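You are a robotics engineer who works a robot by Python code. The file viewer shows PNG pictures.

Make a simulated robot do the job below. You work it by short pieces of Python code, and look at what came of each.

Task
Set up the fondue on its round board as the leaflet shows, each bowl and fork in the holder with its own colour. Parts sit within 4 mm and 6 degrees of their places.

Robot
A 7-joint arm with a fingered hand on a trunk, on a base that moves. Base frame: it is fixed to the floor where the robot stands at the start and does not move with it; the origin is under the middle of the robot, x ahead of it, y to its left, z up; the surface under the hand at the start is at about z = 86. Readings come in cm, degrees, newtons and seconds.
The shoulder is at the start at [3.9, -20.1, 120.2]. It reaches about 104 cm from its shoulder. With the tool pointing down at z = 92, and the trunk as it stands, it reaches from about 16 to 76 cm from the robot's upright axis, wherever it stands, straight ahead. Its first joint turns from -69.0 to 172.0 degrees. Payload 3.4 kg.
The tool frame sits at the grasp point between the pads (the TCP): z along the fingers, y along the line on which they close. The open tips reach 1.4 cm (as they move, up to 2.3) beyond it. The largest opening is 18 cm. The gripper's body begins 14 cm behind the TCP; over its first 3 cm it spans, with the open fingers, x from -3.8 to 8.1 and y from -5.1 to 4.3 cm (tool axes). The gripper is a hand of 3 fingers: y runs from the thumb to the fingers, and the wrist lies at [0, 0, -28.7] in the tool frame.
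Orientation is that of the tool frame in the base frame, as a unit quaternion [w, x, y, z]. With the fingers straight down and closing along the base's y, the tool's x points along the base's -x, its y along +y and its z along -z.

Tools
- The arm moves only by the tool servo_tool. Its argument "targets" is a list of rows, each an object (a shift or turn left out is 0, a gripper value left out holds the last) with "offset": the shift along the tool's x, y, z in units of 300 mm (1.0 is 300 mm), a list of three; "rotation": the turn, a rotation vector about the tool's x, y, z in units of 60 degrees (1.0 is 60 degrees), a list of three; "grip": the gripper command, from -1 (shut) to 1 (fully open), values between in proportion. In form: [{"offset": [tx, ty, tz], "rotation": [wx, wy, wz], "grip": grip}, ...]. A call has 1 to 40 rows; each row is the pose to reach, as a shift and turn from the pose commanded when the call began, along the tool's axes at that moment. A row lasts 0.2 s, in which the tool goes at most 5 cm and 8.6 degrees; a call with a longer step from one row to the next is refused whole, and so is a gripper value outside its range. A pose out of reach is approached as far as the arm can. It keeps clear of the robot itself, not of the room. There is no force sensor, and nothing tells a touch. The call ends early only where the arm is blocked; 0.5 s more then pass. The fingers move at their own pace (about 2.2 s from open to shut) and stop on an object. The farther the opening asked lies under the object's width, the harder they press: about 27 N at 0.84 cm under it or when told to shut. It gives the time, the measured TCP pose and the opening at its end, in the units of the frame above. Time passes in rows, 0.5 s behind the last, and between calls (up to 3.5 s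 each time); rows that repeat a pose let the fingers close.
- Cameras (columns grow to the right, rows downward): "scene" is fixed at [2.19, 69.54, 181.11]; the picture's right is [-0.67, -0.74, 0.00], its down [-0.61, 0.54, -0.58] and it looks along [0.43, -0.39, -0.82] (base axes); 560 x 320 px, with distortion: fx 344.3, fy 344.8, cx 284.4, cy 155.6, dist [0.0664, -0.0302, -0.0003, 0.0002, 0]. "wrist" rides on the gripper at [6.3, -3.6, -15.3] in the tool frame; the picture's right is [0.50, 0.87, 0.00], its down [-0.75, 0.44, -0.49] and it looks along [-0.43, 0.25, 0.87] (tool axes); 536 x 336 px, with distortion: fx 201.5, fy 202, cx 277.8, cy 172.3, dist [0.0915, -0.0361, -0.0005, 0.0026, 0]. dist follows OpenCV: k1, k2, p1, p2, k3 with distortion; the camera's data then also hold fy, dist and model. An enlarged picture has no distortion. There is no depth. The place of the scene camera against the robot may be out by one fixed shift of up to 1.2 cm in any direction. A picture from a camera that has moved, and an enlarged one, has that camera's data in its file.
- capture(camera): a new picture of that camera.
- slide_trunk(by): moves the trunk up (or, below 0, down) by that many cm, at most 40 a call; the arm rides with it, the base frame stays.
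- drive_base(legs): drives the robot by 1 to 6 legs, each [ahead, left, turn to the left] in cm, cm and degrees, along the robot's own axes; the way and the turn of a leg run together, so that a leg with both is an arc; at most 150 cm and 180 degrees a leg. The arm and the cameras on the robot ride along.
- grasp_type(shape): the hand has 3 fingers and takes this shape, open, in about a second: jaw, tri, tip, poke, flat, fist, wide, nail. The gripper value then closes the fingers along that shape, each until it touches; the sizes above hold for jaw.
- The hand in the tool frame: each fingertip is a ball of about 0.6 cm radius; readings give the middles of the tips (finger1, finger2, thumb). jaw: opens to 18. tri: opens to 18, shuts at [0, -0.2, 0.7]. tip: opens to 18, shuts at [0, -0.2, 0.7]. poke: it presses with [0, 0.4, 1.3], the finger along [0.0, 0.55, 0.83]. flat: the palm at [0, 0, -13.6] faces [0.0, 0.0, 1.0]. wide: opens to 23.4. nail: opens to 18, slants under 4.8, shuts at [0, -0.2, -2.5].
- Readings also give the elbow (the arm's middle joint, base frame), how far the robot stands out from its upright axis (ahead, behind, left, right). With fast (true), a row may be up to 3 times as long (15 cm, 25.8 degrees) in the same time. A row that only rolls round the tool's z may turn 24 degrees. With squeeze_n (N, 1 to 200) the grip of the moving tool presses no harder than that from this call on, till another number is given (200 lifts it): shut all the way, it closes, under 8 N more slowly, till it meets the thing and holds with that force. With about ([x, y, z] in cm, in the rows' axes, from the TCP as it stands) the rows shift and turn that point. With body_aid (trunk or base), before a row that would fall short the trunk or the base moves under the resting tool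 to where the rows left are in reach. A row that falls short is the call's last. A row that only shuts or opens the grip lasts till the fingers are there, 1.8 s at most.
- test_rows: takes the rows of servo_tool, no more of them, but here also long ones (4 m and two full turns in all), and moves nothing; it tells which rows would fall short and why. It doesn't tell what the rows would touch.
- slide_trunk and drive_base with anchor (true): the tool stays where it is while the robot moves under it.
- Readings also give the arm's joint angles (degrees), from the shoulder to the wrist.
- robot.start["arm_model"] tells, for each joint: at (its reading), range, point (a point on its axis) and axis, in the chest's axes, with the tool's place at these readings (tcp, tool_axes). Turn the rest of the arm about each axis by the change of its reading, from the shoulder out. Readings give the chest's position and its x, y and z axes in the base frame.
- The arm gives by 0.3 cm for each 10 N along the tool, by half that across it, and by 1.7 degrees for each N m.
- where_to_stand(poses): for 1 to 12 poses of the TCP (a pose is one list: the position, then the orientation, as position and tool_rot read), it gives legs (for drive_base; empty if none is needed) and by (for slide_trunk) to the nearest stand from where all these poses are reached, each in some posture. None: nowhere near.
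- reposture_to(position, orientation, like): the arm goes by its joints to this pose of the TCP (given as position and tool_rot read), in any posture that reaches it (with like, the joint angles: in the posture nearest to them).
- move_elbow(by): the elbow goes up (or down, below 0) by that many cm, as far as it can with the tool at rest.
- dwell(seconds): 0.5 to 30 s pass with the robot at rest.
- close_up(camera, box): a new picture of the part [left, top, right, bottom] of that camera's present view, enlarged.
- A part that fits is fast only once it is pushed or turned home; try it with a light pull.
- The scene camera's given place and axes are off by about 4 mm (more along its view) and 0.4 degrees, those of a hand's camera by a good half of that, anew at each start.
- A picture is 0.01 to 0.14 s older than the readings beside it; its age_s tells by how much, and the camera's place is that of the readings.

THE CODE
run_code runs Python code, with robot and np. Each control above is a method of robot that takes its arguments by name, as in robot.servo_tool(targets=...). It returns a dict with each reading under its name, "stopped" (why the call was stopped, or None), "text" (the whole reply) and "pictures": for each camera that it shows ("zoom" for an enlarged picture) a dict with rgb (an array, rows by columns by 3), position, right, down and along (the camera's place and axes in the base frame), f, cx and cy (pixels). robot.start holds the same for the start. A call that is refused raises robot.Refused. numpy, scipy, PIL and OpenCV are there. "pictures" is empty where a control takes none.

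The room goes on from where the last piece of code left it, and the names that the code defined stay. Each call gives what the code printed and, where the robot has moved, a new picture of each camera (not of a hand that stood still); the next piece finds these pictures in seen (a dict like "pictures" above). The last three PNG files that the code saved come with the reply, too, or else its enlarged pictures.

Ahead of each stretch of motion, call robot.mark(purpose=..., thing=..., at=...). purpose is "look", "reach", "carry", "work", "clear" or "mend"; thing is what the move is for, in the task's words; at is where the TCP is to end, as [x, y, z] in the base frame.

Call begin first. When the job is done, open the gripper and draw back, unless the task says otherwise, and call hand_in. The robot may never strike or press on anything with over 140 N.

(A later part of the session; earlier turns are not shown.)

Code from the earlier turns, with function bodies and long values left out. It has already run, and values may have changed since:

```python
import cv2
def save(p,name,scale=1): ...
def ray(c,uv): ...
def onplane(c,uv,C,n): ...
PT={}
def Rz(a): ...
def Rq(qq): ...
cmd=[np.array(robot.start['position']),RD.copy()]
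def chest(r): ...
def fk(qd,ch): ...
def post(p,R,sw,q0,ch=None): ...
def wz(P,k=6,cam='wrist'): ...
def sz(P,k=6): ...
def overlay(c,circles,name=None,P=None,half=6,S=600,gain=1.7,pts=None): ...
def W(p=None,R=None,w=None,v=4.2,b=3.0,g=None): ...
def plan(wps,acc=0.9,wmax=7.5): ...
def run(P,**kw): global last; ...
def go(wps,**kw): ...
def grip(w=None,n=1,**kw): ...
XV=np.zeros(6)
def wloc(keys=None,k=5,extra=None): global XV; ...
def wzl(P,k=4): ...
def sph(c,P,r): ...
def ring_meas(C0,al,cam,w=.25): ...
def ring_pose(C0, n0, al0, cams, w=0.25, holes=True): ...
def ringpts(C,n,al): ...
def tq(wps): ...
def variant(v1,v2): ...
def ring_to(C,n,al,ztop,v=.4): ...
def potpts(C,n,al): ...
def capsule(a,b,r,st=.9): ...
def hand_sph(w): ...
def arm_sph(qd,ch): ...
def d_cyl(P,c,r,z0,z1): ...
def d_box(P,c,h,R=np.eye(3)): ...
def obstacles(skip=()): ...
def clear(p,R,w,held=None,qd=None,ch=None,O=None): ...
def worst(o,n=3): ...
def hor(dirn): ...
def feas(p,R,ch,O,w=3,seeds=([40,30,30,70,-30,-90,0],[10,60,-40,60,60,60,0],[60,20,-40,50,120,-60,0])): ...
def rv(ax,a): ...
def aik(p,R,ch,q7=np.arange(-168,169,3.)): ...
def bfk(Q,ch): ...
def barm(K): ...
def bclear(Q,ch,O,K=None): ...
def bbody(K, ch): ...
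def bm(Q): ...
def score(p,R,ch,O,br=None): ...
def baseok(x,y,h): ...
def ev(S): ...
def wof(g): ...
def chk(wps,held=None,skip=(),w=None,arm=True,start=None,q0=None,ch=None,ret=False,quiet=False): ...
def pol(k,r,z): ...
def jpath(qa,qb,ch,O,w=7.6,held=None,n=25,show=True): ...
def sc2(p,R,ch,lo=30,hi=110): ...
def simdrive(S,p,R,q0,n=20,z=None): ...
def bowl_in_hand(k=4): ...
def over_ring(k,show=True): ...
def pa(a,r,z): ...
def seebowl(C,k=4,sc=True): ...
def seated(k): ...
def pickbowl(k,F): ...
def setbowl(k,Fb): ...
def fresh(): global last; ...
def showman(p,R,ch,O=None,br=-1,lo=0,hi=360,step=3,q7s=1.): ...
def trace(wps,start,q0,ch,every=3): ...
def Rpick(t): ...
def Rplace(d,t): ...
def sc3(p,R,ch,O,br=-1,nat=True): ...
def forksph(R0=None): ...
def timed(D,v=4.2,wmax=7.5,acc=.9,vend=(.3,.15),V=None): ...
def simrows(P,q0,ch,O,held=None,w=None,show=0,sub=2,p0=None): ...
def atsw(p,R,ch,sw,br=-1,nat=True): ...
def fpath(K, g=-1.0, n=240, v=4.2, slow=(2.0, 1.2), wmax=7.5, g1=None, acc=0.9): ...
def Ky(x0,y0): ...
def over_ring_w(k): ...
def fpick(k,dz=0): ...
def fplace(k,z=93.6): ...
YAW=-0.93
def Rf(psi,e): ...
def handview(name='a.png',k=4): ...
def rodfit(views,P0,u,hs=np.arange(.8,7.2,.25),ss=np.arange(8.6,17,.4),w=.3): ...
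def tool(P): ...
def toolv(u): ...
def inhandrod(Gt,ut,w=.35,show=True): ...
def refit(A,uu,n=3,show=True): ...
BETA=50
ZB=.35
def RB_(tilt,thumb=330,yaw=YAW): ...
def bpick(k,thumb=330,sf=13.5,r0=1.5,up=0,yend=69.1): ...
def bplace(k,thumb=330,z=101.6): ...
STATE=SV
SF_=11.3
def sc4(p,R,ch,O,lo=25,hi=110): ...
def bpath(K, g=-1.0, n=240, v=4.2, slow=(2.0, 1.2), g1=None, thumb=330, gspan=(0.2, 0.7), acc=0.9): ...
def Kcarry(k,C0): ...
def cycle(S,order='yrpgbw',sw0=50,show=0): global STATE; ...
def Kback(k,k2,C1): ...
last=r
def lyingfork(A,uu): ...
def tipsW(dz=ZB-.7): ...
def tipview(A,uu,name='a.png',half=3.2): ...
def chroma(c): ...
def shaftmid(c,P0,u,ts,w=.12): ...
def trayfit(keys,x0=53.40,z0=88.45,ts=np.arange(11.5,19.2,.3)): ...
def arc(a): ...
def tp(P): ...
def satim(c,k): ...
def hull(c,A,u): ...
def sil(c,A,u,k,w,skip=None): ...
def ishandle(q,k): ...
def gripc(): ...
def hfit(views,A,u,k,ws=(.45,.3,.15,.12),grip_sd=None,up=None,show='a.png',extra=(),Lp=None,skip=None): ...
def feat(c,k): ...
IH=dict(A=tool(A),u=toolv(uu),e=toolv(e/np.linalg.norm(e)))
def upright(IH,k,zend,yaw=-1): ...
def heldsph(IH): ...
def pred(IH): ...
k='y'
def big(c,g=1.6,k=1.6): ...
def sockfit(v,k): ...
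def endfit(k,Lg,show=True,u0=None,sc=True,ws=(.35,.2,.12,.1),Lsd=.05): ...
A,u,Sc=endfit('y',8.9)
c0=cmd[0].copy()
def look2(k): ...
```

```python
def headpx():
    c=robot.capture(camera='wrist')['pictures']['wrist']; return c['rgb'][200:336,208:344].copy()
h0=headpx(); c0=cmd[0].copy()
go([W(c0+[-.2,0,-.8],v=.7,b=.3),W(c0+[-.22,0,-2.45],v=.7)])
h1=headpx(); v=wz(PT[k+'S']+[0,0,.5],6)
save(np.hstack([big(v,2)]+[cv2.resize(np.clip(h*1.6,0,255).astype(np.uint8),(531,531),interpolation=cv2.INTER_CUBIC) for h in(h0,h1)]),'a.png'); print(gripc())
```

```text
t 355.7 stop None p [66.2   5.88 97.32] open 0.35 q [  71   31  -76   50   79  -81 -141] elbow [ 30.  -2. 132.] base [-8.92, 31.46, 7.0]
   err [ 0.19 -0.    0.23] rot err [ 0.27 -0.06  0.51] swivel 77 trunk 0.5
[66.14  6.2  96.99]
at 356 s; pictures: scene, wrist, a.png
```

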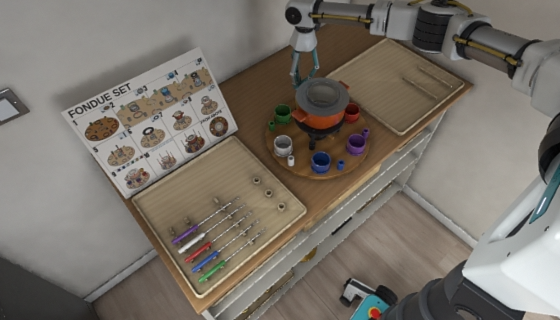

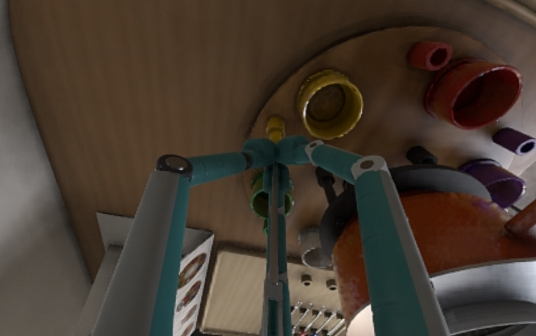

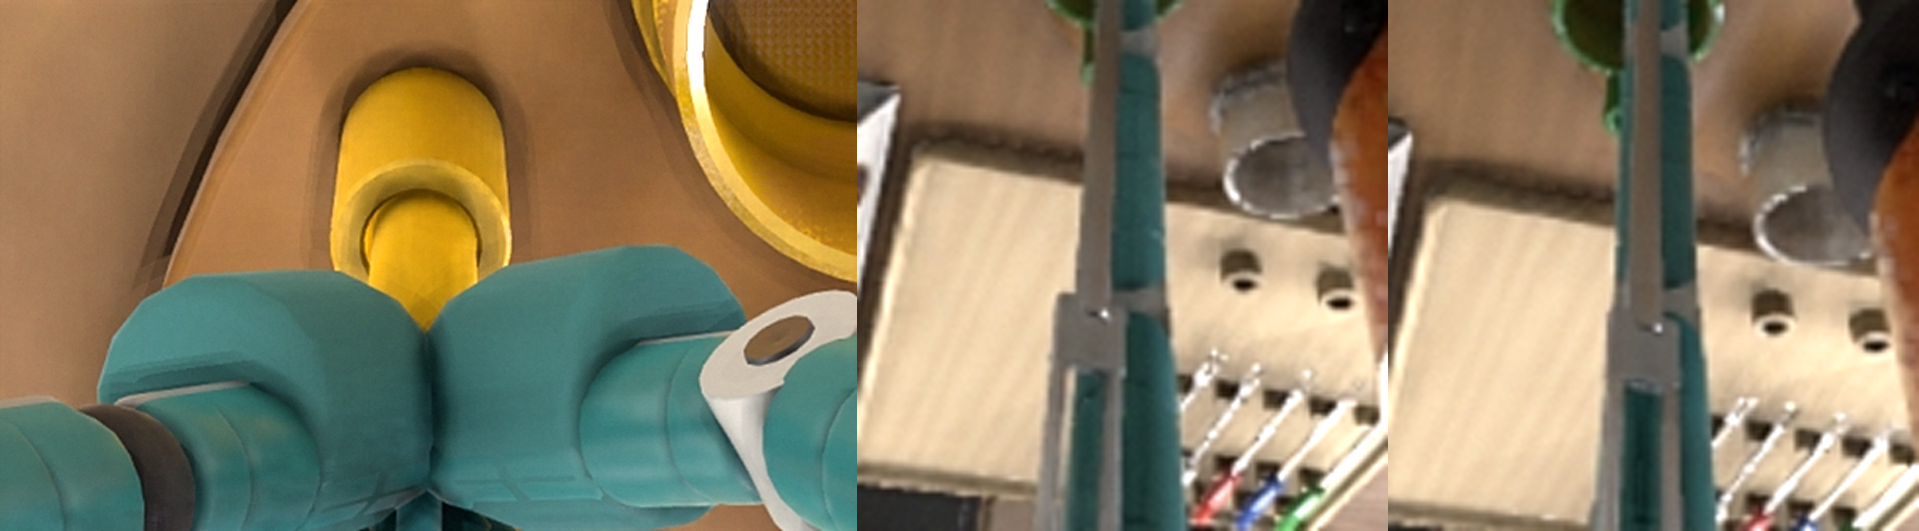

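```python
robot.mark(purpose='clear',thing='yellow fork',at=[float(v_) for v_ in cmd[0]+[-1.5,6,5]])
grip(2.8); STATE['fork']['y']='set'; print('IH',IH)
s=sz(PT['yS']+[0,0,10],4); v=wz(PT['yS']+[0,0,3],4); save(np.hstack([big(v,2),big(s)]),'a.png')
def Cof(p,R): return p+R[:,2]*ZB
def hoverpick(k,up=2.2):
    p,R=bpick(k,sf=SF_,yend=69.05+.05*'ypwrbg'.index(k),up=up); p[0]+=.1; return p,R
c0=cmd[0].copy(); pk,Rk=hoverpick('r'); e=np.array([np.cos(np.radians(105)),np.sin(np.radians(105)),0])
wp=[W(c0+[0,0,3]+e*.4,b=1.5,v=2.5),W(c0+[0,0,5.5]+e*8,b=4),W([60,32,102],RB_(10),w=1.7,b=8),W(pk+[0,-1,5],Rk,b=2.5),W(pk,v=1.5)]
qd,res,inf=simrows(plan(wp),last['joint angles'],chest(last),obstacles(),show=2); print(tq(wp))
```

```text
t 357.1 stop None p [66.07  5.91 97.17] open 2.72 q [  70   31  -76   50   79  -81 -141] elbow [ 30.  -2. 132.] base [-8.92, 31.45, 7.0]
   err [0.06 0.03 0.08] rot err [0.36 0.01 0.35] swivel 77 trunk 0.5
   tips [[1.79, 1.02, 0.7], [-1.77, 1.01, 0.69], [-0.02, -2.03, 0.85]]
IH {'A': array([ 0.09,  0.04, 10.26]), 'u': array([-0.04,  0.04, -1.  ]), 'e': array([-0.24, -0.97, -0.02])}
    0 [66.  6. 98.] z [-0.   0.1 -1. ] x [-0.3 -1.  -0.1] [  71   31  -76   49   79  -82 -142] sw 77 E [ 31.  -1. 133.] yfork/palm -0.1, ybowl/pad 4.1 
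    2 [ 66.   7. 100.] z [-0.   0.1 -1. ] x [-0.3 -1.  -0.1] [  72   32  -76   55   79  -84 -137] sw 77 E [ 30.  -3. 134.] yfork/dist 0.5, pot/mid 4.4 
    4 [ 64.  12. 102.] z [-0.   0.1 -1. ] x [-0.3 -1.  -0.1] [  72   33  -76   62   79  -86 -130] sw 77 E [ 30.  -3. 134.] pot/mid 1.7, yfork/pad 3.2 
    6 [ 63.  17. 102.] z [-0.   0.1 -1. ] x [-0.3 -0.9 -0.1] [  72   31  -75   68   78  -86 -121] sw 76 E [ 31.  -2. 133.] pot/mid 0.2, collar/mid 3.2 
    8 [ 62.  24. 102.] z [-0.   0.1 -1. ] x [-0.4 -0.9 -0.1] [  71   28  -75   71   77  -85 -108] sw 74 E [ 31.   0. 132.] pot/mid 2.9, handles/mid 4.1 
    10 [ 59.  32. 102.] z [-0.   0.2 -1. ] x [-0.5 -0.9 -0.2] [ 69  25 -74  76  76 -82 -96] sw 71 E [ 31.   2. 131.] handles/mid 5.9, pot/prox 7.9 
    12 [ 56.  39. 100.] z [ 0.   0.3 -1. ] x [-0.5 -0.8 -0.3] [ 64  24 -73  83  74 -77 -88] sw 69 E [ 30.   3. 128.] handles/cam 8.6, pot/cam 9.1 
    14 [51. 45. 99.] z [ 0.   0.4 -0.9] x [-0.5 -0.8 -0.4] [ 59  23 -73  89  71 -69 -82] sw 66 E [ 29.   3. 125.] pfork/pad 8.1, wfork/pad 8.4 
    16 [47. 52. 97.] z [ 0.   0.6 -0.8] x [-0.5 -0.7 -0.5] [ 53  20 -73  92  66 -61 -78] sw 62 E [ 27.   5. 122.] pfork/pad 6.2, rfork/pad 6.3 
    18 [44. 56. 96.] z [ 0.   0.6 -0.8] x [-0.5 -0.7 -0.5] [ 49  18 -74  93  62 -56 -77] sw 58 E [ 26.   6. 119.] wfork/pad 4.8, rfork/pad 4.9 
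    20 [43. 58. 93.] z [ 0.   0.6 -0.8] x [-0.5 -0.7 -0.6] [ 47  15 -75  89  61 -52 -79] sw 57 E [ 25.   8. 118.] bfork/pad 1.8, wfork/pad 1.8 
    22 [43. 58. 91.] z [ 0.   0.6 -0.8] x [-0.5 -0.7 -0.6] [ 46  14 -75  86  61 -50 -80] sw 57 E [ 24.   8. 117.] bfork/pad 0.2, wfork/pad 0.2 
23 rows; yfork/palm@0 -0.1, bfork/pad@22 0.2, wfork/pad@22 0.2, pot/mid@6 0.2, rfork/dist@22 0.7, trayL/pad@22 1.3 | fails 0 margin 29 body 20 maxstep 7 q [ 46  14 -75  86  61 -50 -80] sw 57
every row is in reach
at 357 s; pictures: scene, wrist, a.png
```

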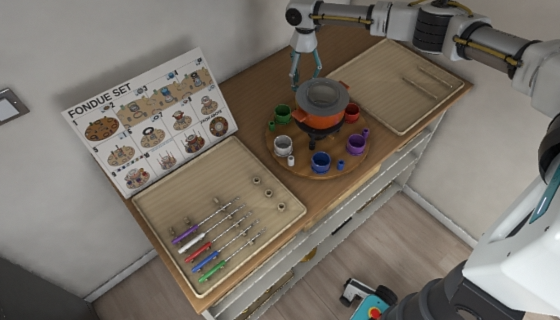

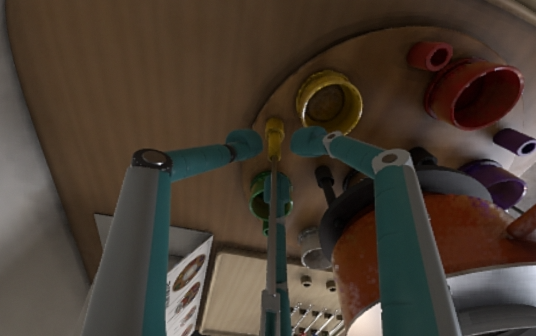

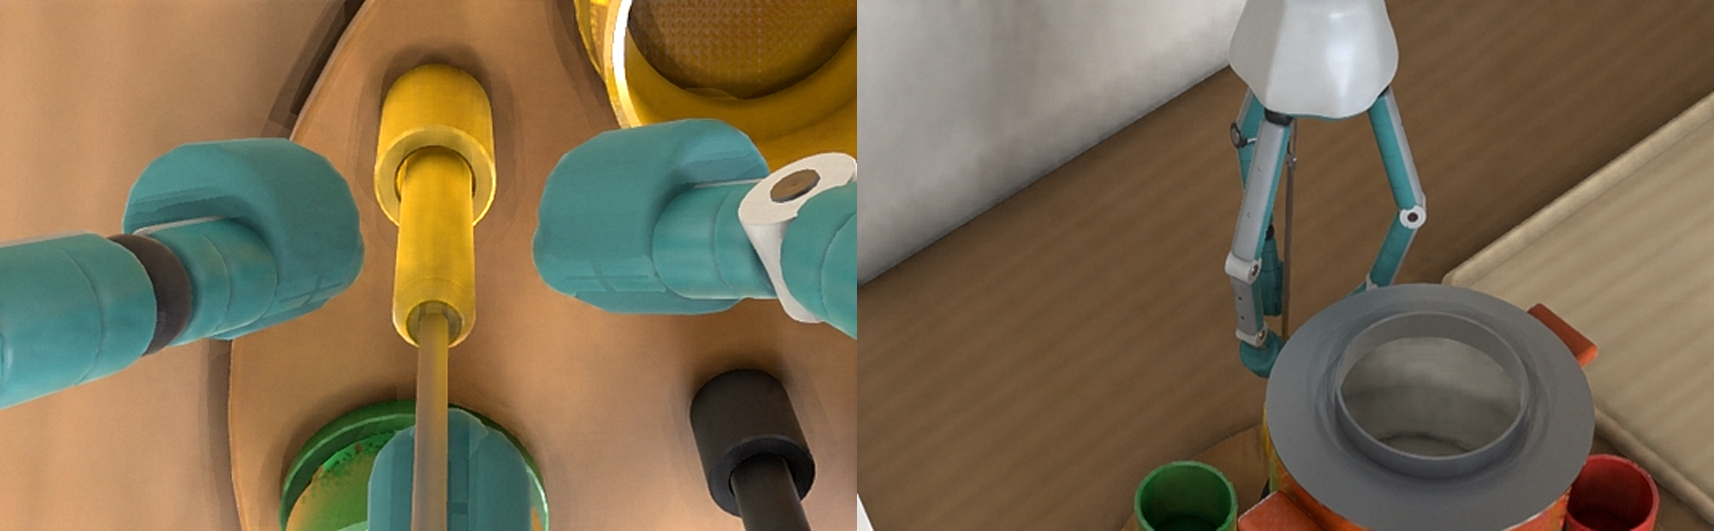

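```python
wp=[W(c0+[0,0,3.2]+e*.3,b=1.5,v=2.5),W(c0+[0,8,5.8],b=4),W([67,24,103],b=6),W([58,38,101.5],RB_(14),w=1.7,b=8),W(pk+[0,-1,5],Rk,b=2.5),W(pk,v=1.5)]
qd,res,inf=simrows(plan(wp),last['joint angles'],chest(last),obstacles(),show=0); t=tq(wp); print(t); assert 'every row' in t and res['pot'][0]>2 and inf['bad']==0
P=plan(wp); n1=6
robot.mark(purpose='reach',thing='red fork',at=[float(v_) for v_ in pk-[0,0,2.2]])
go(wp)
x=trayfit('pwrbg')
s=sz(PT['yS']+[0,0,10],4); save(big(s),'b.png')
```

```text
25 rows; yfork/palm@0 -0.1, bfork/pad@24 0.2, wfork/pad@24 0.2, rfork/dist@24 0.7, trayL/pad@24 1.3, table/pad@24 1.9 | fails 0 margin 29 body 19 maxstep 8 q [ 46  14 -75  86  61 -50 -80] sw 56
every row is in reach
t 363.3 stop None p [43.03 58.39 90.76] open 1.68 q [ 47  14 -76  86  61 -50 -79] elbow [ 24.   8. 118.] base [-8.92, 31.45, 7.0]
   err [-0.07  0.14  0.06] rot err [-0.09  0.12  0.1 ] swivel 58 trunk 0.5
dx 0.028 dz 0.022 dyaw -0.32 slope -0.14 ['p -0.203(26)', 'w 0.002(26)', 'r 0.004(26)', 'b 0.012(26)', 'g -0.017(26)']
at 363 s; pictures: scene, wrist, b.png
```

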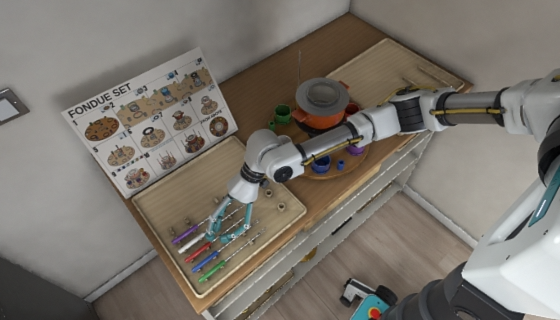

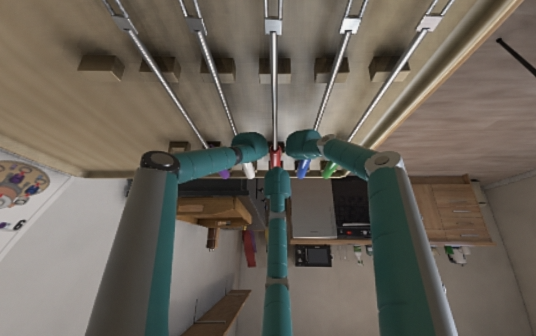

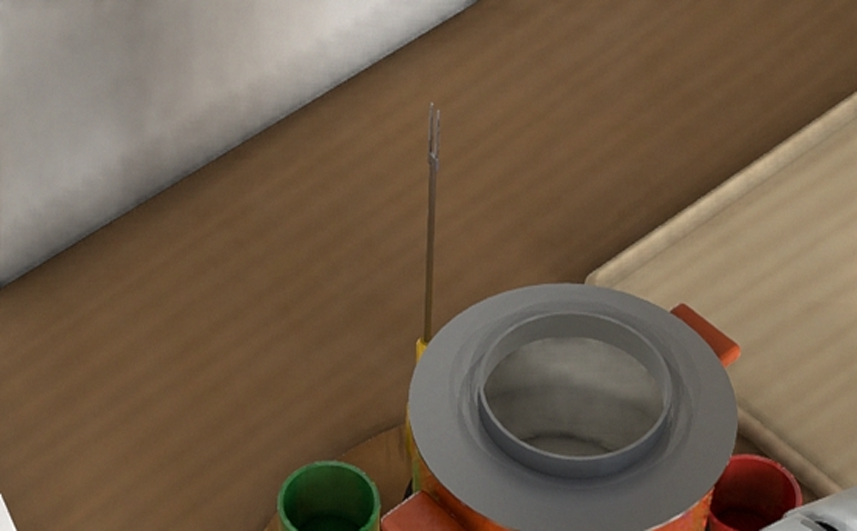

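```python
IDX={k:i for i,k in enumerate('ypwrbg')}
def ownx(k,x):
    u=Rz(YAW)@[0,-1,0]; P0=np.array([53.40+x[0]-3.416*IDX[k]+.066,69.05,88.45+x[1]]); v=wz(P0+u*15,3)
    for _ in range(3):
        M=shaftmid(v,P0,u,np.arange(12.2,19.2,.3)); X=np.array([onplane(v,m[None],P0,np.array([0,0,1.]))[0] for m,t in M]) if False else None
        d=np.array([ray(v,m) for m,t in M]); Y=np.array([(P0+u*t)[1] for m,t in M]); X=v['position']+d*((Y-v['position'][1])/d[:,1])[:,None]
        c=np.polyfit(X[:,1],X[:,0],1); P0[0]=np.polyval(c,P0[1]); u=np.array([-c[0],-1,0]); u/=np.linalg.norm(u)
    return P0,u
def descend(k,x,over=.08):
    P0,u=ownx(k,x); p=np.array(last['position']); R=Rq(last['tool_rot']); C=Cof(p,R); r=last['opening']/2+.6
    xr=(P0+u*(P0[1]-C[1]))[0]; dz=(P0[2]-.7-over)-(C[2]-.5*r*np.cos(np.radians(BETA))); print('yaw %.2f'%np.degrees(u[0]),'shift',round(xr-C[0],2),'dz',round(dz,2))
    c0=cmd[0].copy(); go([W(c0+[xr-C[0],0,-.8],v=.9,b=.3),W(c0+[xr-C[0],0,dz],v=.9)]); return P0,u
P0,u=descend('r',x)
x2=trayfit('pwrbg'); P0,u=ownx('r',x2); P0[1]=69.2; v,s=tipview(P0,u)
```

```text
yaw -1.31 shift 0.08 dz -2.34
t 364.5 stop None p [43.01 58.52 88.53] open 1.67 q [ 46  13 -77  83  61 -48 -82] elbow [ 24.   9. 117.] base [-8.92, 31.46, 7.0]
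   err [-0.17  0.27  0.17] rot err [-0.14  0.22  0.14] swivel 58 trunk 0.5
dx -0.020 dz -0.013 dyaw 0.57 slope 0.96 ['p -0.083(24)', 'w 0.007(19)', 'r 0.125(26)', 'b -0.015(20)', 'g -0.002(25)']
   f1 station 11.00 side -1.39 height -0.50 dist 1.48
   f2 station 9.33 side -0.28 height 0.80 dist 0.85
   th station 11.00 side 1.12 height -0.63 dist 1.29
at 365 s; pictures: scene, wrist, a.png
```

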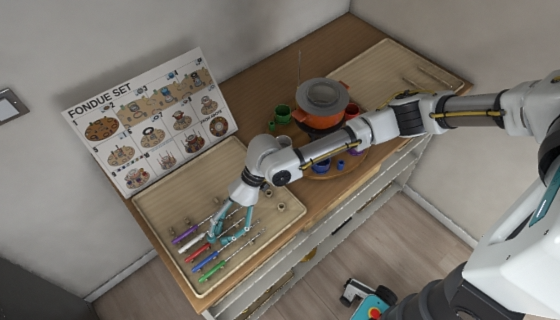

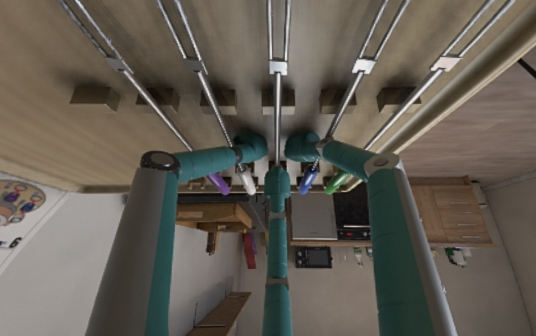

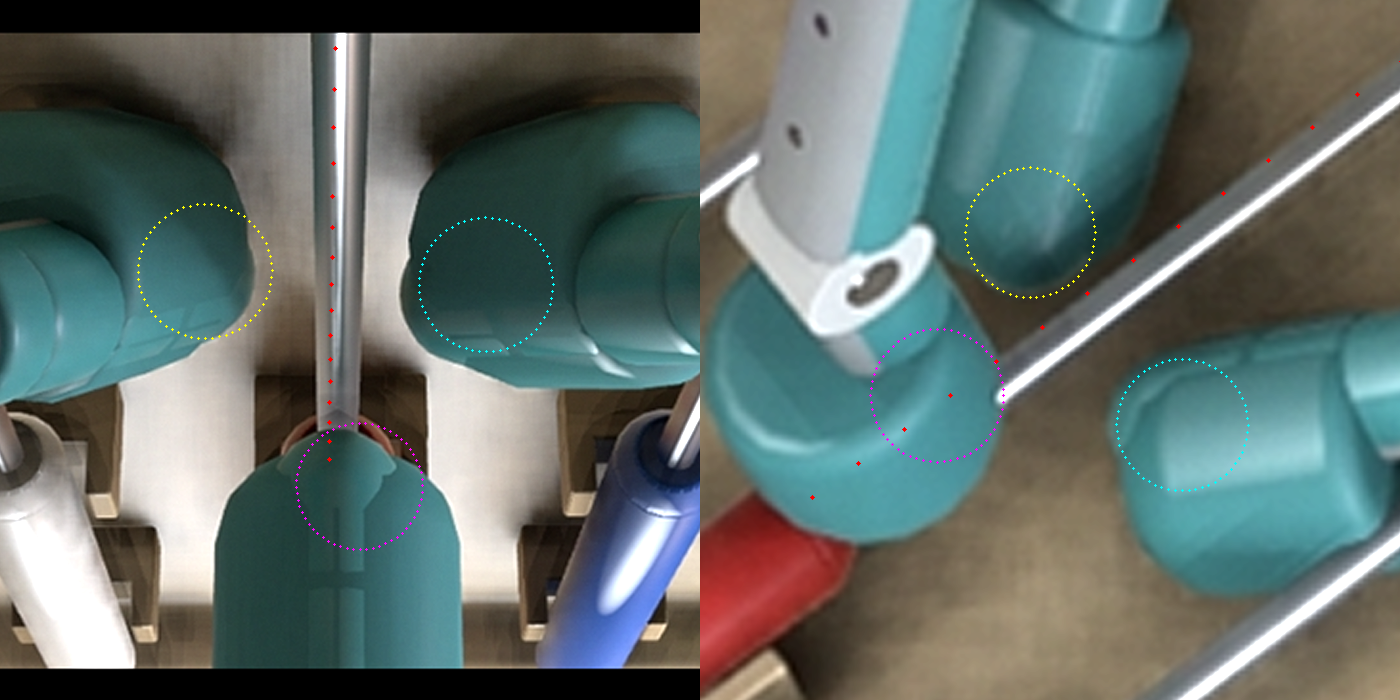

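```python
r=grip(squeeze_n=3); rad=lambda:[round(float(np.hypot(t[0],t[1])),2) for t in last['fingertips']]; print(rad())
v,s=tipview(P0,u)
O=obstacles(('rfork',)); LG=10.2
for th in(130,140,150,160,170,310,320,330,340,350):
    print(th,[worst(clear(np.r_[PT['rS'][:2],88.2+LG+ZB+dz],RB_(0,th),w_,O=O),1) for dz,w_ in((3.6,.3),(1.5,.3),(0,.3),(0,2.2))])
def Klift(C):
    a=np.radians; return [[*C,40],[C[0],C[1]+.1,C[2]+2.2,40],[C[0],C[1]+1.4,C[2]+5.5,40],[C[0],C[1]+2.6,C[2]+9,33]]
C=Cof(cmd[0],cmd[1]); S_=PT['rS']; ZH=91.3+.7+LG; ZT=88.2+LG+6.3
HV=np.array([[0,0,ZB+LG-s,r] for s,r in [(s,.62) for s in np.linspace(.6,7.4,8)]+[(s,.45) for s in np.linspace(8.5,22.6,12)]])
for th in(330,150):
    f=lambda t:330+(th-330)*t
    K=Klift(C)+[[C[0]-1,C[1]-4,103,15,330],[38,40,ZT,0,f(.15)],[33,20,ZT,0,f(.45)],[33,-1,ZT,0,f(.75)],[47,-10,ZT,0,f(1)],[S_[0],S_[1],ZH+1.8,0,th],[S_[0],S_[1],ZH,0,th]]
    P=bpath(K); qd,res,inf=simrows(P,last['joint angles'],chest(last),O,HV,.3,show=4); print(tp(P),inf['Q'][:,1].max())
```

```text
t 365.7 stop None p [43.18 58.43 88.41] open 0.32 q [ 46  13 -77  83  61 -48 -82] elbow [ 24.   9. 117.] base [-8.93, 31.46, 7.0]
   err [0.   0.18 0.05] rot err [0.04 0.16 0.17] swivel 58 trunk 0.5
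   tips [[0.63, 0.32, 0.69], [-1.03, 0.67, 0.66], [0.04, -0.64, 0.74]]
[0.71, 1.23, 0.64]
   f1 station 10.86 side -0.59 height -0.53 dist 0.80
   f2 station 9.64 side -0.08 height 0.53 dist 0.53
   th station 10.79 side 0.53 height -0.56 dist 0.77
130 ['handles/mid 1.3', 'handles/mid 0.7', 'handles/mid 0.3', 'handles/mid -0.0']
140 ['handles/mid 1.7', 'handles/mid 1.2', 'handles/mid 0.9', 'handles/mid 0.6']
150 ['handles/mid 2.2', 'handles/mid 1.8', 'handles/mid 1.5', 'handles/mid 1.3']
160 ['handles/mid 2.7', 'handles/mid 2.4', 'handles/mid 2.3', 'handles/mid 2.1']
170 ['handles/pad 3.1', 'handles/mid 3.1', 'handles/mid 3.0', 'handles/mid 2.9']
310 ['handles/mid 2.1', 'handles/mid 2.0', 'handles/mid 2.0', 'handles/mid 2.1']
320 ['handles/mid 1.6', 'handles/mid 1.3', 'handles/mid 1.3', 'handles/mid 1.3']
330 ['handles/mid 1.1', 'handles/mid 0.7', 'handles/mid 0.5', 'handles/mid 0.5']
340 ['handles/mid 0.8', 'handles/mid 0.1', 'handles/mid -0.3', 'handles/mid -0.4']
350 ['handles/mid 0.7', 'handles/mid 0.0', 'handles/mid -0.5', 'handles/mid -0.8']
    0 [43. 58. 89.] z [ 0.   0.6 -0.8] x [-0.5 -0.7 -0.6] [ 46  14 -77  84  62 -48 -82] sw 58 E [ 24.   9. 117.] table/held -5.7, trayL/held -1.8 
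    4 [43. 59. 99.] z [ 0.   0.5 -0.9] x [-0.5 -0.8 -0.4] [ 57  11 -77  92  61 -68 -67] sw 60 E [ 29.  11. 123.] bfork/held 2.2, trayL/held 2.5 
    8 [ 39.  44. 104.] z [ 0.   0.1 -1. ] x [-0.5 -0.9 -0.1] [ 66  20 -79 109  69 -94 -57] sw 69 E [ 31.   6. 128.] bfork/held 5.3, gfork/held 5.9 
    12 [ 35.  28. 105.] z [ 0.  0. -1.] x [-0.5 -0.9 -0. ] [ 64  42 -78 129  71 -97 -58] sw 74 E [ 26.  -8. 130.] bbowl/held 6.3, board/held 7.7 
    16 [ 33.  11. 105.] z [ 0.  0. -1.] x [-0.5 -0.9  0. ] [ 60  68 -75 138  73 -89 -74] sw 85 E [ 15. -21. 135.] pbowl/held 3.9, bS/held 5.3 
    20 [ 39.  -4. 105.] z [ 0.  0. -1.] x [-0.5 -0.9  0. ] [ 60  80 -73 123  79 -82 -99] sw 92 E [  9. -24. 139.] pS/held 4.7, board/held 6.4 
    24 [ 52.  -5. 104.] z [ 0.  0. -1.] x [-0.5 -0.9  0. ] [  65   64  -72   95   79  -87 -112] sw 85 E [ 18. -19. 136.] rbowl/held 2.4, rS/held 2.7 
    27 [ 54.  -4. 103.] z [ 0.  0. -1.] x [-0.5 -0.9  0. ] [  65   59  -73   90   78  -86 -113] sw 84 E [ 20. -17. 135.] rS/held 0.7, handles/mid 1.2 
28 rows; table/held@0 -5.7, trayL/held@0 -1.8, wfork/pad@0 0.1, bfork/pad@0 0.2, rS/held@27 0.7, handles/mid@27 1.2 | fails 0 margin 6 body 16 maxstep 9 q [  65   59  -73   90   78  -86 -113] sw 84
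every row is in reach 80.77262951053905
    0 [43. 58. 89.] z [ 0.   0.6 -0.8] x [-0.5 -0.7 -0.6] [ 46  14 -77  84  62 -48 -82] sw 58 E [ 24.   9. 117.] table/held -5.7, trayL/held -1.8 
    4 [43. 59. 99.] z [ 0.   0.5 -0.9] x [-0.5 -0.8 -0.4] [ 57  11 -77  91  61 -68 -67] sw 60 E [ 29.  11. 123.] bfork/held 2.2, trayL/held 2.4 
    8 [ 40.  45. 104.] z [ 0.   0.1 -1. ] x [-0.8 -0.7 -0.1] [ 64  18 -77 107  67 -95 -40] sw 66 E [ 30.   7. 127.] bfork/held 5.0, gfork/held 5.7 
    12 [ 36.  33. 105.] z [ 0.  0. -1.] x [-1.  -0.2 -0. ] [  59   32  -72  123   68 -103  -11] sw 66 E [ 27.  -3. 126.] trayL/held 7.2, table/held 7.8 
    16 [ 34.  21. 105.] z [ 0.  0. -1.] x [-1.   0.3  0. ] [  52   49  -66  134   69 -102   12] sw 70 E [ 21. -12. 127.] bbowl/held 4.1, bS/held 5.3 
    20 [ 33.  10. 105.] z [ 0.  0. -1.] x [-0.7  0.7  0. ] [ 45  67 -59 138  71 -95  30] sw 79 E [ 13. -21. 132.] pbowl/held 3.5, pot/mid 5.8 
    24 [ 36.   0. 105.] z [ 0.  0. -1.] x [-0.2  1.   0. ] [ 42  79 -55 131  76 -86  44] sw 88 E [  8. -24. 137.] pS/held 4.0, pbowl/held 4.4 
    28 [ 43.  -7. 105.] z [ 0.  0. -1.] x [0.3 1.  0. ] [ 45  74 -53 113  77 -88  59] sw 84 E [ 10. -23. 135.] rbowl/held 4.1, handles/mid 5.6 
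    32 [ 53.  -5. 104.] z [ 0.  0. -1.] x [0.5 0.9 0. ] [ 53  58 -54  92  71 -94  65] sw 72 E [ 19. -17. 131.] rS/held 1.9, rbowl/held 2.6 
    34 [ 54.  -4. 103.] z [ 0.  0. -1.] x [0.5 0.9 0. ] [ 53  56 -55  89  70 -93  65] sw 72 E [ 19. -16. 130.] rS/held 0.7, handles/mid 2.2 
35 rows; table/held@0 -5.7, trayL/held@1 -1.8, wfork/pad@0 0.1, bfork/pad@0 0.2, rS/held@34 0.7, handles/mid@34 2.2 | fails 0 margin 6 body 16 maxstep 9 q [ 53  56 -55  89  70 -93  65] sw 72
would fall short: row 35 (row 35: joint 7 at its end (1 is at the shoulder); short by 0.3 cm and 155.0 degrees; another posture of the arm reaches the last pose; with body_aid the robot looks for a place from which the rows are in reach) 79.27681278815098
at 366 s; pictures: scene, wrist, a.png
```

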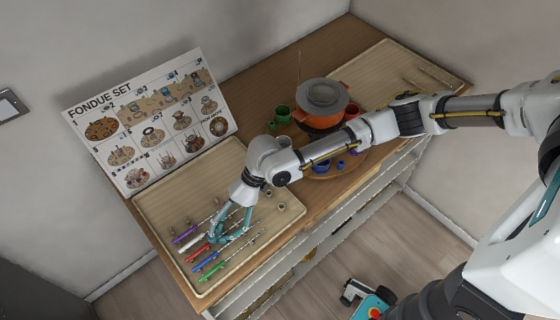

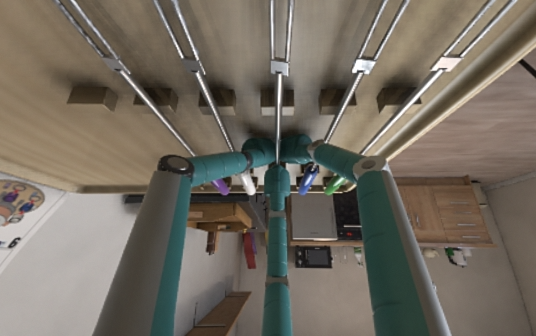

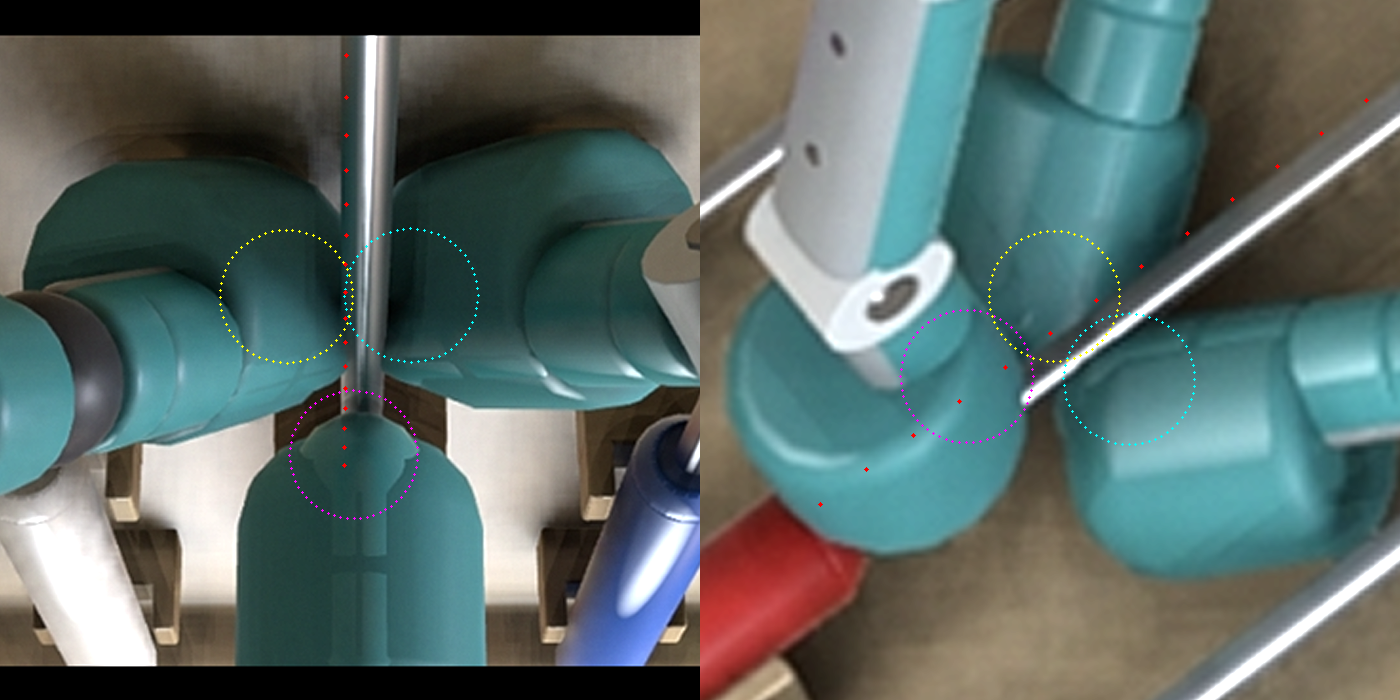

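```python
robot.mark(purpose='carry',thing='red fork',at=[float(S_[0]),float(S_[1]),98.7])
def liftrows(end,L=10.2):
    p0=cmd[0].copy(); R=cmd[1].copy(); arc=lambda a:np.array([0,L*(1-np.cos(np.radians(a))),L*np.sin(np.radians(a))])
    rows=[(p0+arc(a),R,-1.) for a in(2,6,12,19,27,36)]; C=Cof(rows[-1][0],R)
    K=[[*C,40],[C[0],C[1]+1.1,C[2]+2,39],[C[0],C[1]+1.2,C[2]+5,32],[(C[0]*2+end[0])/3,C[1]-3,102.7,15],[*end,2.5]]
    return rows+bpath(K,slow=(4,2.0))
P=liftrows([39,46,103.8]); STATE['fork']['r']='hand'
qd,res,inf=simrows(P[6:],last['joint angles'],chest(last),obstacles(),HV,.3); t=tp(P); print(t,[round(float(np.linalg.norm(b[0]-a[0])),1) for a,b in zip(P,P[1:])]); assert 'every row' in t
run(P); print(rad())
def hang(k,Lg=10.2):
    Gc=gripc(); u=-cmd[1][:,2]; A=Gc-u*Lg; v=wz(A+u*3,5); s=sz(A+u*5,6)
    A,u=hfit([v,s],A,u,k,ws=(.6,.45,.3,.15,.12),grip_sd=.3); vh=wz(A+u*19.8,3.5)
    save(cv2.resize(np.clip(vh['rgb']*2.,0,255).astype(np.uint8),None,fx=2,fy=2,interpolation=cv2.INTER_CUBIC),'b.png'); print('tool',tool(A),toolv(u)); return A,u,vh
A,uu,vh=hang('r')
```

```text
11 rows; trayL/held@0 -0.5, table/held@0 0.1, wfork/held@0 2.0, bfork/held@2 2.3, gfork/held@10 5.3, pfork/held@0 5.4 | fails 0 margin 19 body 19 maxstep 8 q [ 67  15 -80 105  69 -96 -56] sw 69
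every row is in reach [0.7, 1.1, 1.2, 1.4, 1.6, 0.7, 1.4, 1.8, 1.8, 2.4, 3.4, 3.5, 2.8, 2.0, 1.3, 0.5]
t 369.6 stop None p [ 38.96  46.11 104.17] open 0.26 q [ 67  15 -80 105  69 -97 -55] elbow [ 31.   9. 129.] base [-8.92, 31.45, 7.0]
   err [-0.04  0.13  0.02] rot err [0.11 0.07 0.26] swivel 68 trunk 0.5
[0.45, 1.07, 0.36]
end [38.77 46.92 93.43] tilt deg [ 0.8  -3.45] pts [10, 92] med 0.014 grip at 10.41 off [-0.04  0.23  0.01]
tool [-0.18  0.32 10.77] [ 0.01 -0.02 -1.  ]
at 370 s; pictures: scene, wrist, a.png, b.png
```

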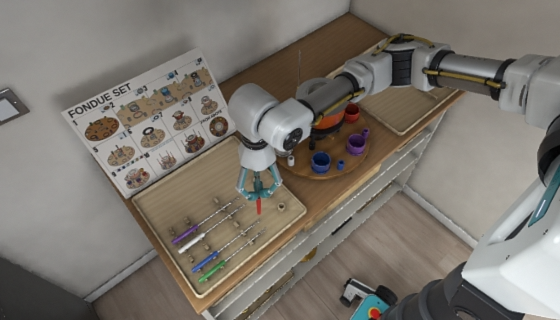

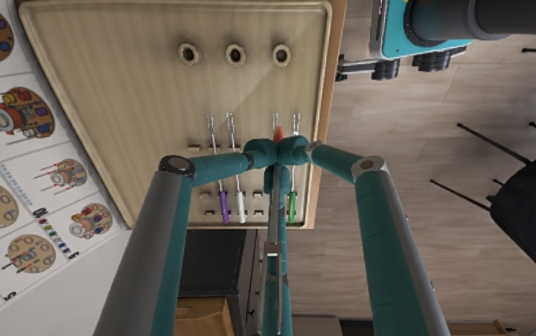

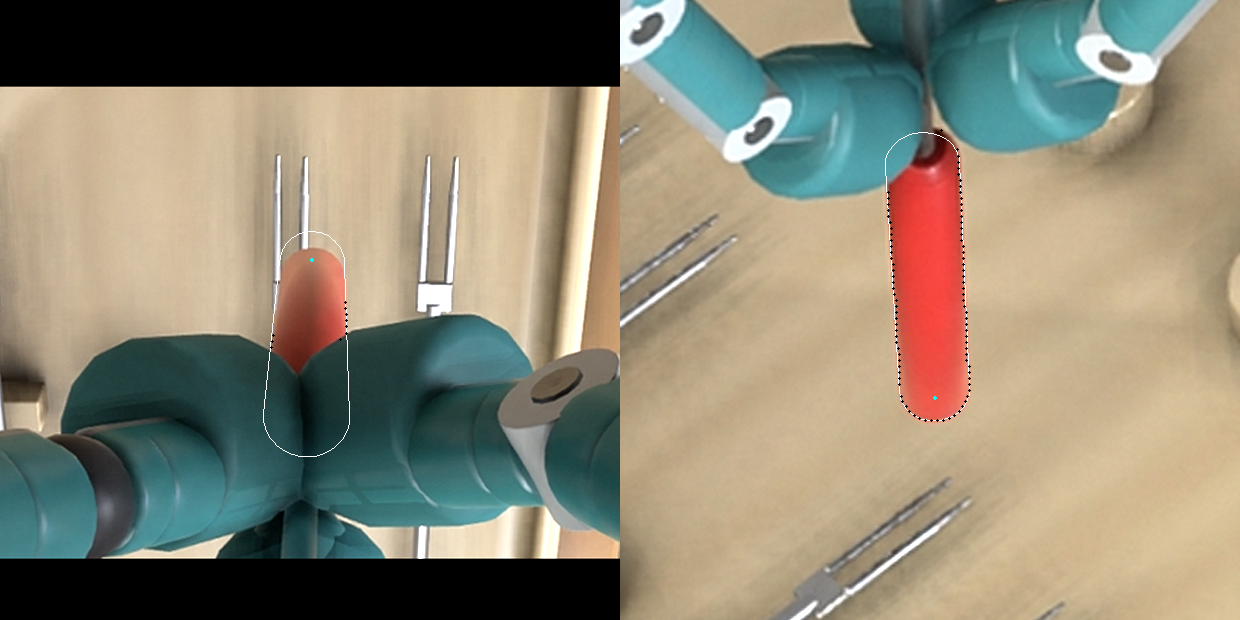

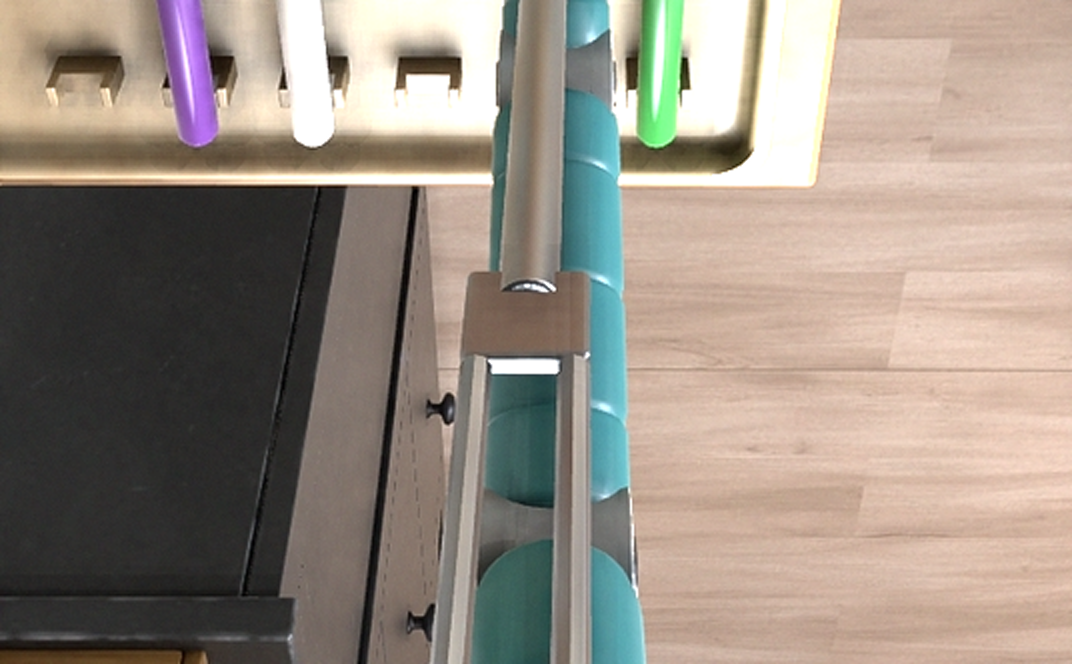

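```python
def ishandle(q,k):
    r,g,b=q+1
    return dict(y=b<.6*g and g>.6*r,r=g<.76*r,p=b>1.1*g and r>1.0*g,g=g>1.05*r and g>1.1*b,b=b>1.1*r and b>1.03*g,w=b>.86*r)[k]
A,uu,vh=hang('r')
def headdir(vh,A,uu,px):
    E=onplane(vh,np.array(px,float)/2,A+uu*20,uu); e=E[0]-E[1]; print('head width %.2f'%np.linalg.norm(e),'prongs %.1f'%np.degrees(np.arctan2(e[1],e[0])),'centre-axis',E.mean(0)-A-uu*20); return e/np.linalg.norm(e)
e=headdir(vh,A,uu,[[461,354],[590,356]])
IH=dict(A=tool(A),u=toolv(uu),e=toolv(e))
ph,Rh=upright(IH,'r',92.0,yaw=-4); print(ph,Rh[:,2],np.degrees(np.arctan2(-Rh[1,1],-Rh[0,1])))
wp=[W([33.5,22,105.3],b=8),W([33.5,0,105.3],b=8),W([46,-9.5,105.3],Rh,b=5),W(ph+[0,0,1.8],v=2.2,b=1.5),W(ph,v=1)]
qd,res,inf=simrows(plan(wp),last['joint angles'],chest(last),obstacles(),heldsph(IH),.3,show=4); print(tq(wp),inf['Q'][:,1].max())
print(worst(clear(ph-[0,0,3.9],Rh,.3,O=obstacles()),2),worst(clear(ph-[0,0,3.9],Rh,2.4,O=obstacles()),2))
```

```text
end [38.75 46.93 93.48] tilt deg [ 0.89 -3.51] pts [31, 92] med 0.015 grip at 10.37 off [-0.04  0.23  0.01]
tool [-0.18  0.35 10.72] [ 0.01 -0.02 -1.  ]
head width 0.82 prongs -1.1 centre-axis [ 0.06 -0.09 -0.01]
[ 54.3   -4.3  102.73] [ 0.01 -0.02 -1.  ] -33.5071141205137
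    0 [ 39.  45. 104.] z [ 0.  0. -1.] x [-0.5 -0.9 -0. ] [ 66  16 -80 106  69 -96 -56] sw 69 E [ 31.   8. 129.] bfork/held 4.8, gfork/held 5.1 
    4 [ 36.  34. 105.] z [ 0.  0. -1.] x [-0.5 -0.9 -0. ] [ 64  34 -78 123  70 -97 -56] sw 72 E [ 28.  -3. 129.] trayL/held 6.8, table/held 7.5 
    8 [ 34.  18. 105.] z [ 0.  0. -1.] x [-0.5 -0.9 -0. ] [ 60  59 -74 137  72 -91 -67] sw 80 E [ 19. -17. 133.] bS/held 4.0, bbowl/held 4.8 
    12 [ 35.   2. 105.] z [ 0.  0. -1.] x [-0.5 -0.9 -0. ] [ 57  81 -72 133  78 -81 -90] sw 92 E [  8. -25. 139.] pbowl/held 3.5, pS/held 5.0 
    16 [ 45.  -8. 105.] z [ 0. -0. -1.] x [-0.5 -0.8  0. ] [  60   76  -70  110   80  -84 -106] sw 89 E [ 11. -23. 138.] rbowl/held 4.0, handles/mid 6.3 
    20 [ 54.  -5. 104.] z [ 0. -0. -1.] x [-0.6 -0.8  0. ] [  65   61  -70   93   77  -88 -109] sw 82 E [ 19. -18. 135.] handles/pad 2.2, rS/held 2.4 
    22 [ 54.  -4. 103.] z [ 0. -0. -1.] x [-0.6 -0.8  0. ] [  64   60  -71   91   76  -86 -110] sw 83 E [ 20. -17. 134.] rS/held 0.7, handles/mid 1.4 
23 rows; rS/held@22 0.7, handles/mid@22 1.4, rbowl/held@19 2.6, pbowl/held@11 2.9, pot/mid@22 3.2, board/held@22 3.7 | fails 0 margin 6 body 16 maxstep 7 q [  64   60  -71   91   76  -86 -110] sw 83
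every row is in reach 82.26437550653897
handles/mid 0.7, pot/prox 1.8 handles/mid 0.7, pot/prox 1.4
at 370 s; pictures: scene, wrist, a.png, b.png
```

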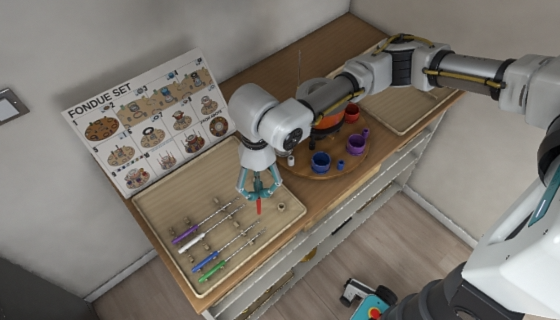

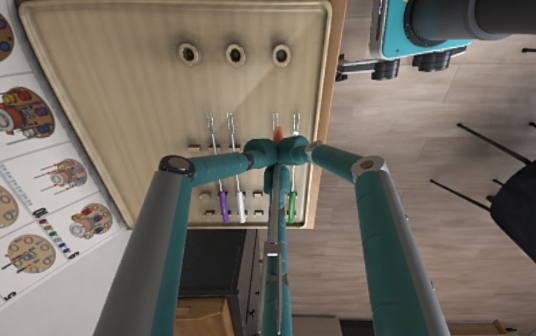

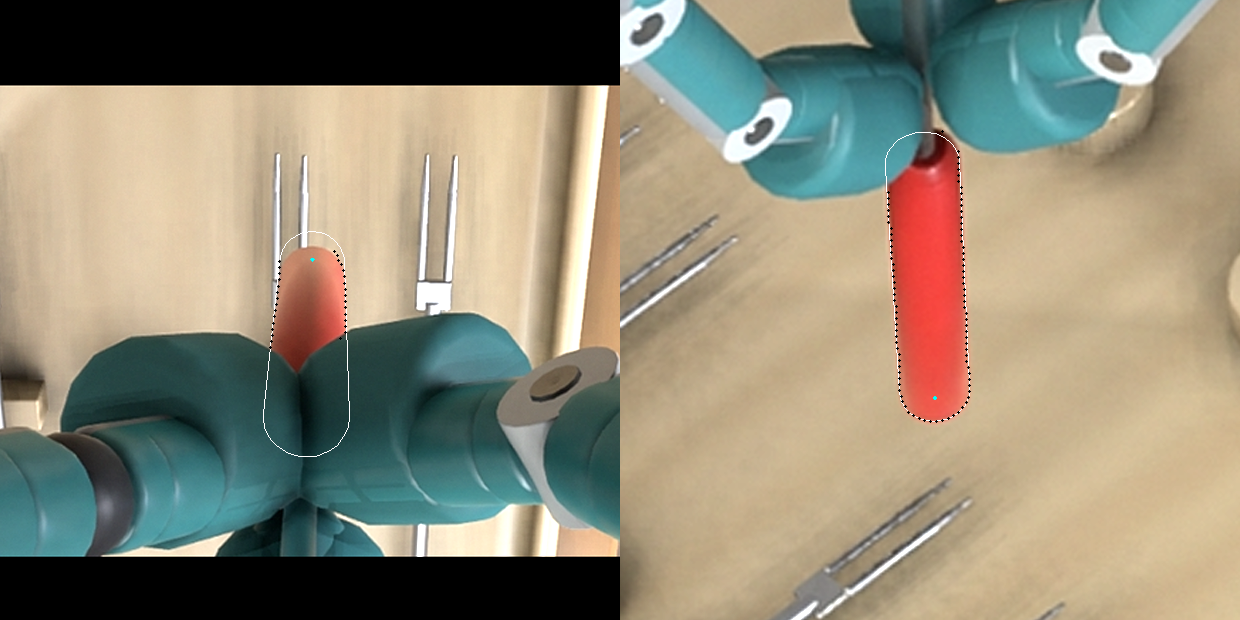

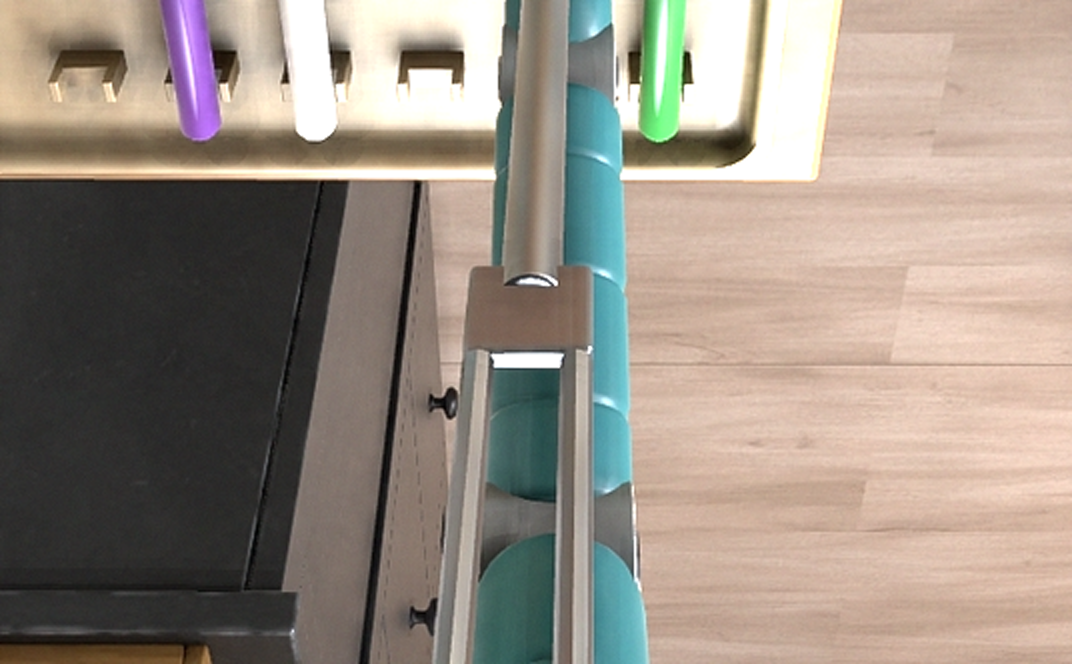

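```python
ch=chest(last); qn=np.array(last['joint angles'])
wp=[W([34.5,22,105],b=8),W([34.5,1,105],b=8),W([46,-9.2,105],Rh,b=5),W(ph+[0,0,1.8],v=2.2,b=1.5),W(ph,v=1)]
for sw in(68,62,56):
    q0=post(cmd[0],cmd[1],sw,qn); qd,res,inf=simrows(plan(wp),q0,ch,obstacles(),heldsph(IH),.3); print('   ',sw,fk(q0,ch)[2][3][2],'max q2 %.0f min q6 %.0f'%(inf['Q'][:,1].max(),inf['Q'][:,5].min()))
```

```text
23 rows; rS/held@22 0.7, handles/mid@22 1.4, pbowl/held@11 2.2, rbowl/held@18 2.5, bS/held@9 3.1, pS/held@13 3.2 | fails 0 margin 8 body 17 maxstep 6 q [  63   59  -70   91   76  -86 -110] sw 82
    68 128.36206264803405 max q2 80 min q6 -97
23 rows; rS/held@22 0.7, handles/mid@22 1.4, pbowl/held@11 2.2, rbowl/held@18 2.5, bS/held@9 3.1, pS/held@13 3.2 | fails 0 margin 8 body 17 maxstep 6 q [  58   58  -62   91   72  -90 -111] sw 77
    62 125.98317220453322 max q2 80 min q6 -102
23 rows; rS/held@22 0.7, handles/mid@22 1.4, pbowl/held@11 2.2, rbowl/held@18 2.5, bS/held@9 3.1, pS/held@13 3.2 | fails 0 margin 8 body 17 maxstep 6 q [  52   56  -54   91   69  -93 -112] sw 71
    56 123.73617572275725 max q2 78 min q6 -106
at 370 s; pictures: none, as the robot has not moved
```

```python
assert 'every row' in tq(wp)
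go(wp); print(rad())
def endview(k,Lg,name='b.png',half=2):
    wloc(); A,u=pred(IH); v=wzl((A+PT[k+'S'])/2,6); F,F2=sockfit(v,k); Sc=np.r_[(F['C'][:2]*2+F2['C'][:2])/3,PT[k+'S'][2]]
    sh=XV[:3]@v['R0']; h=(gripc()+sh)[2]-Lg-Sc[2]; Ai=Sc+[0,0,h]; print('height over the rim %.2f'%h)
    im=overlay(v,[(Sc,.65),(Sc-[0,0,.06],1.05),(Ai+[0,0,.3],.6)],P=Ai+[0,0,.3],half=half,S=800,gain=1.8)
    s=sz(Ai+[0,0,3],6); im2=overlay(s,[(PT[k+'S'],.65),(PT[k+'S'],1.05),(PT[k+'S']+[0,0,h+.3],.6),(PT[k+'S']+[0,0,h+7.7],.6)],P=Ai+[0,0,3.5],half=5,S=800,gain=1.6)
    save(np.hstack([im,im2]),name); return v,s,Sc,Ai
v,s,Sc,Ai=endview('r',10.37)
```

```text
t 374.6 stop None p [ 54.25  -4.16 102.65] open 0.22 q [  63   60  -71   93   75  -87 -108] elbow [ 20. -18. 134.] base [-8.92, 31.46, 7.0]
   err [-0.05  0.14 -0.08] rot err [0.08 0.22 0.33] swivel 82 trunk 0.5
[0.68, 1.07, 0.36]
wloc ['gS', 'rS', 'pS'] shift(base) [0.06 0.02 0.03] turn [0.07 0.12 0.03] res 0.020
socket outer [ 0.01  0.02 -0.06] 78 0.023  inner [0.01 0.02 0.  ] 79 0.021
height over the rim 0.66
at 375 s; pictures: scene, wrist, b.png
```

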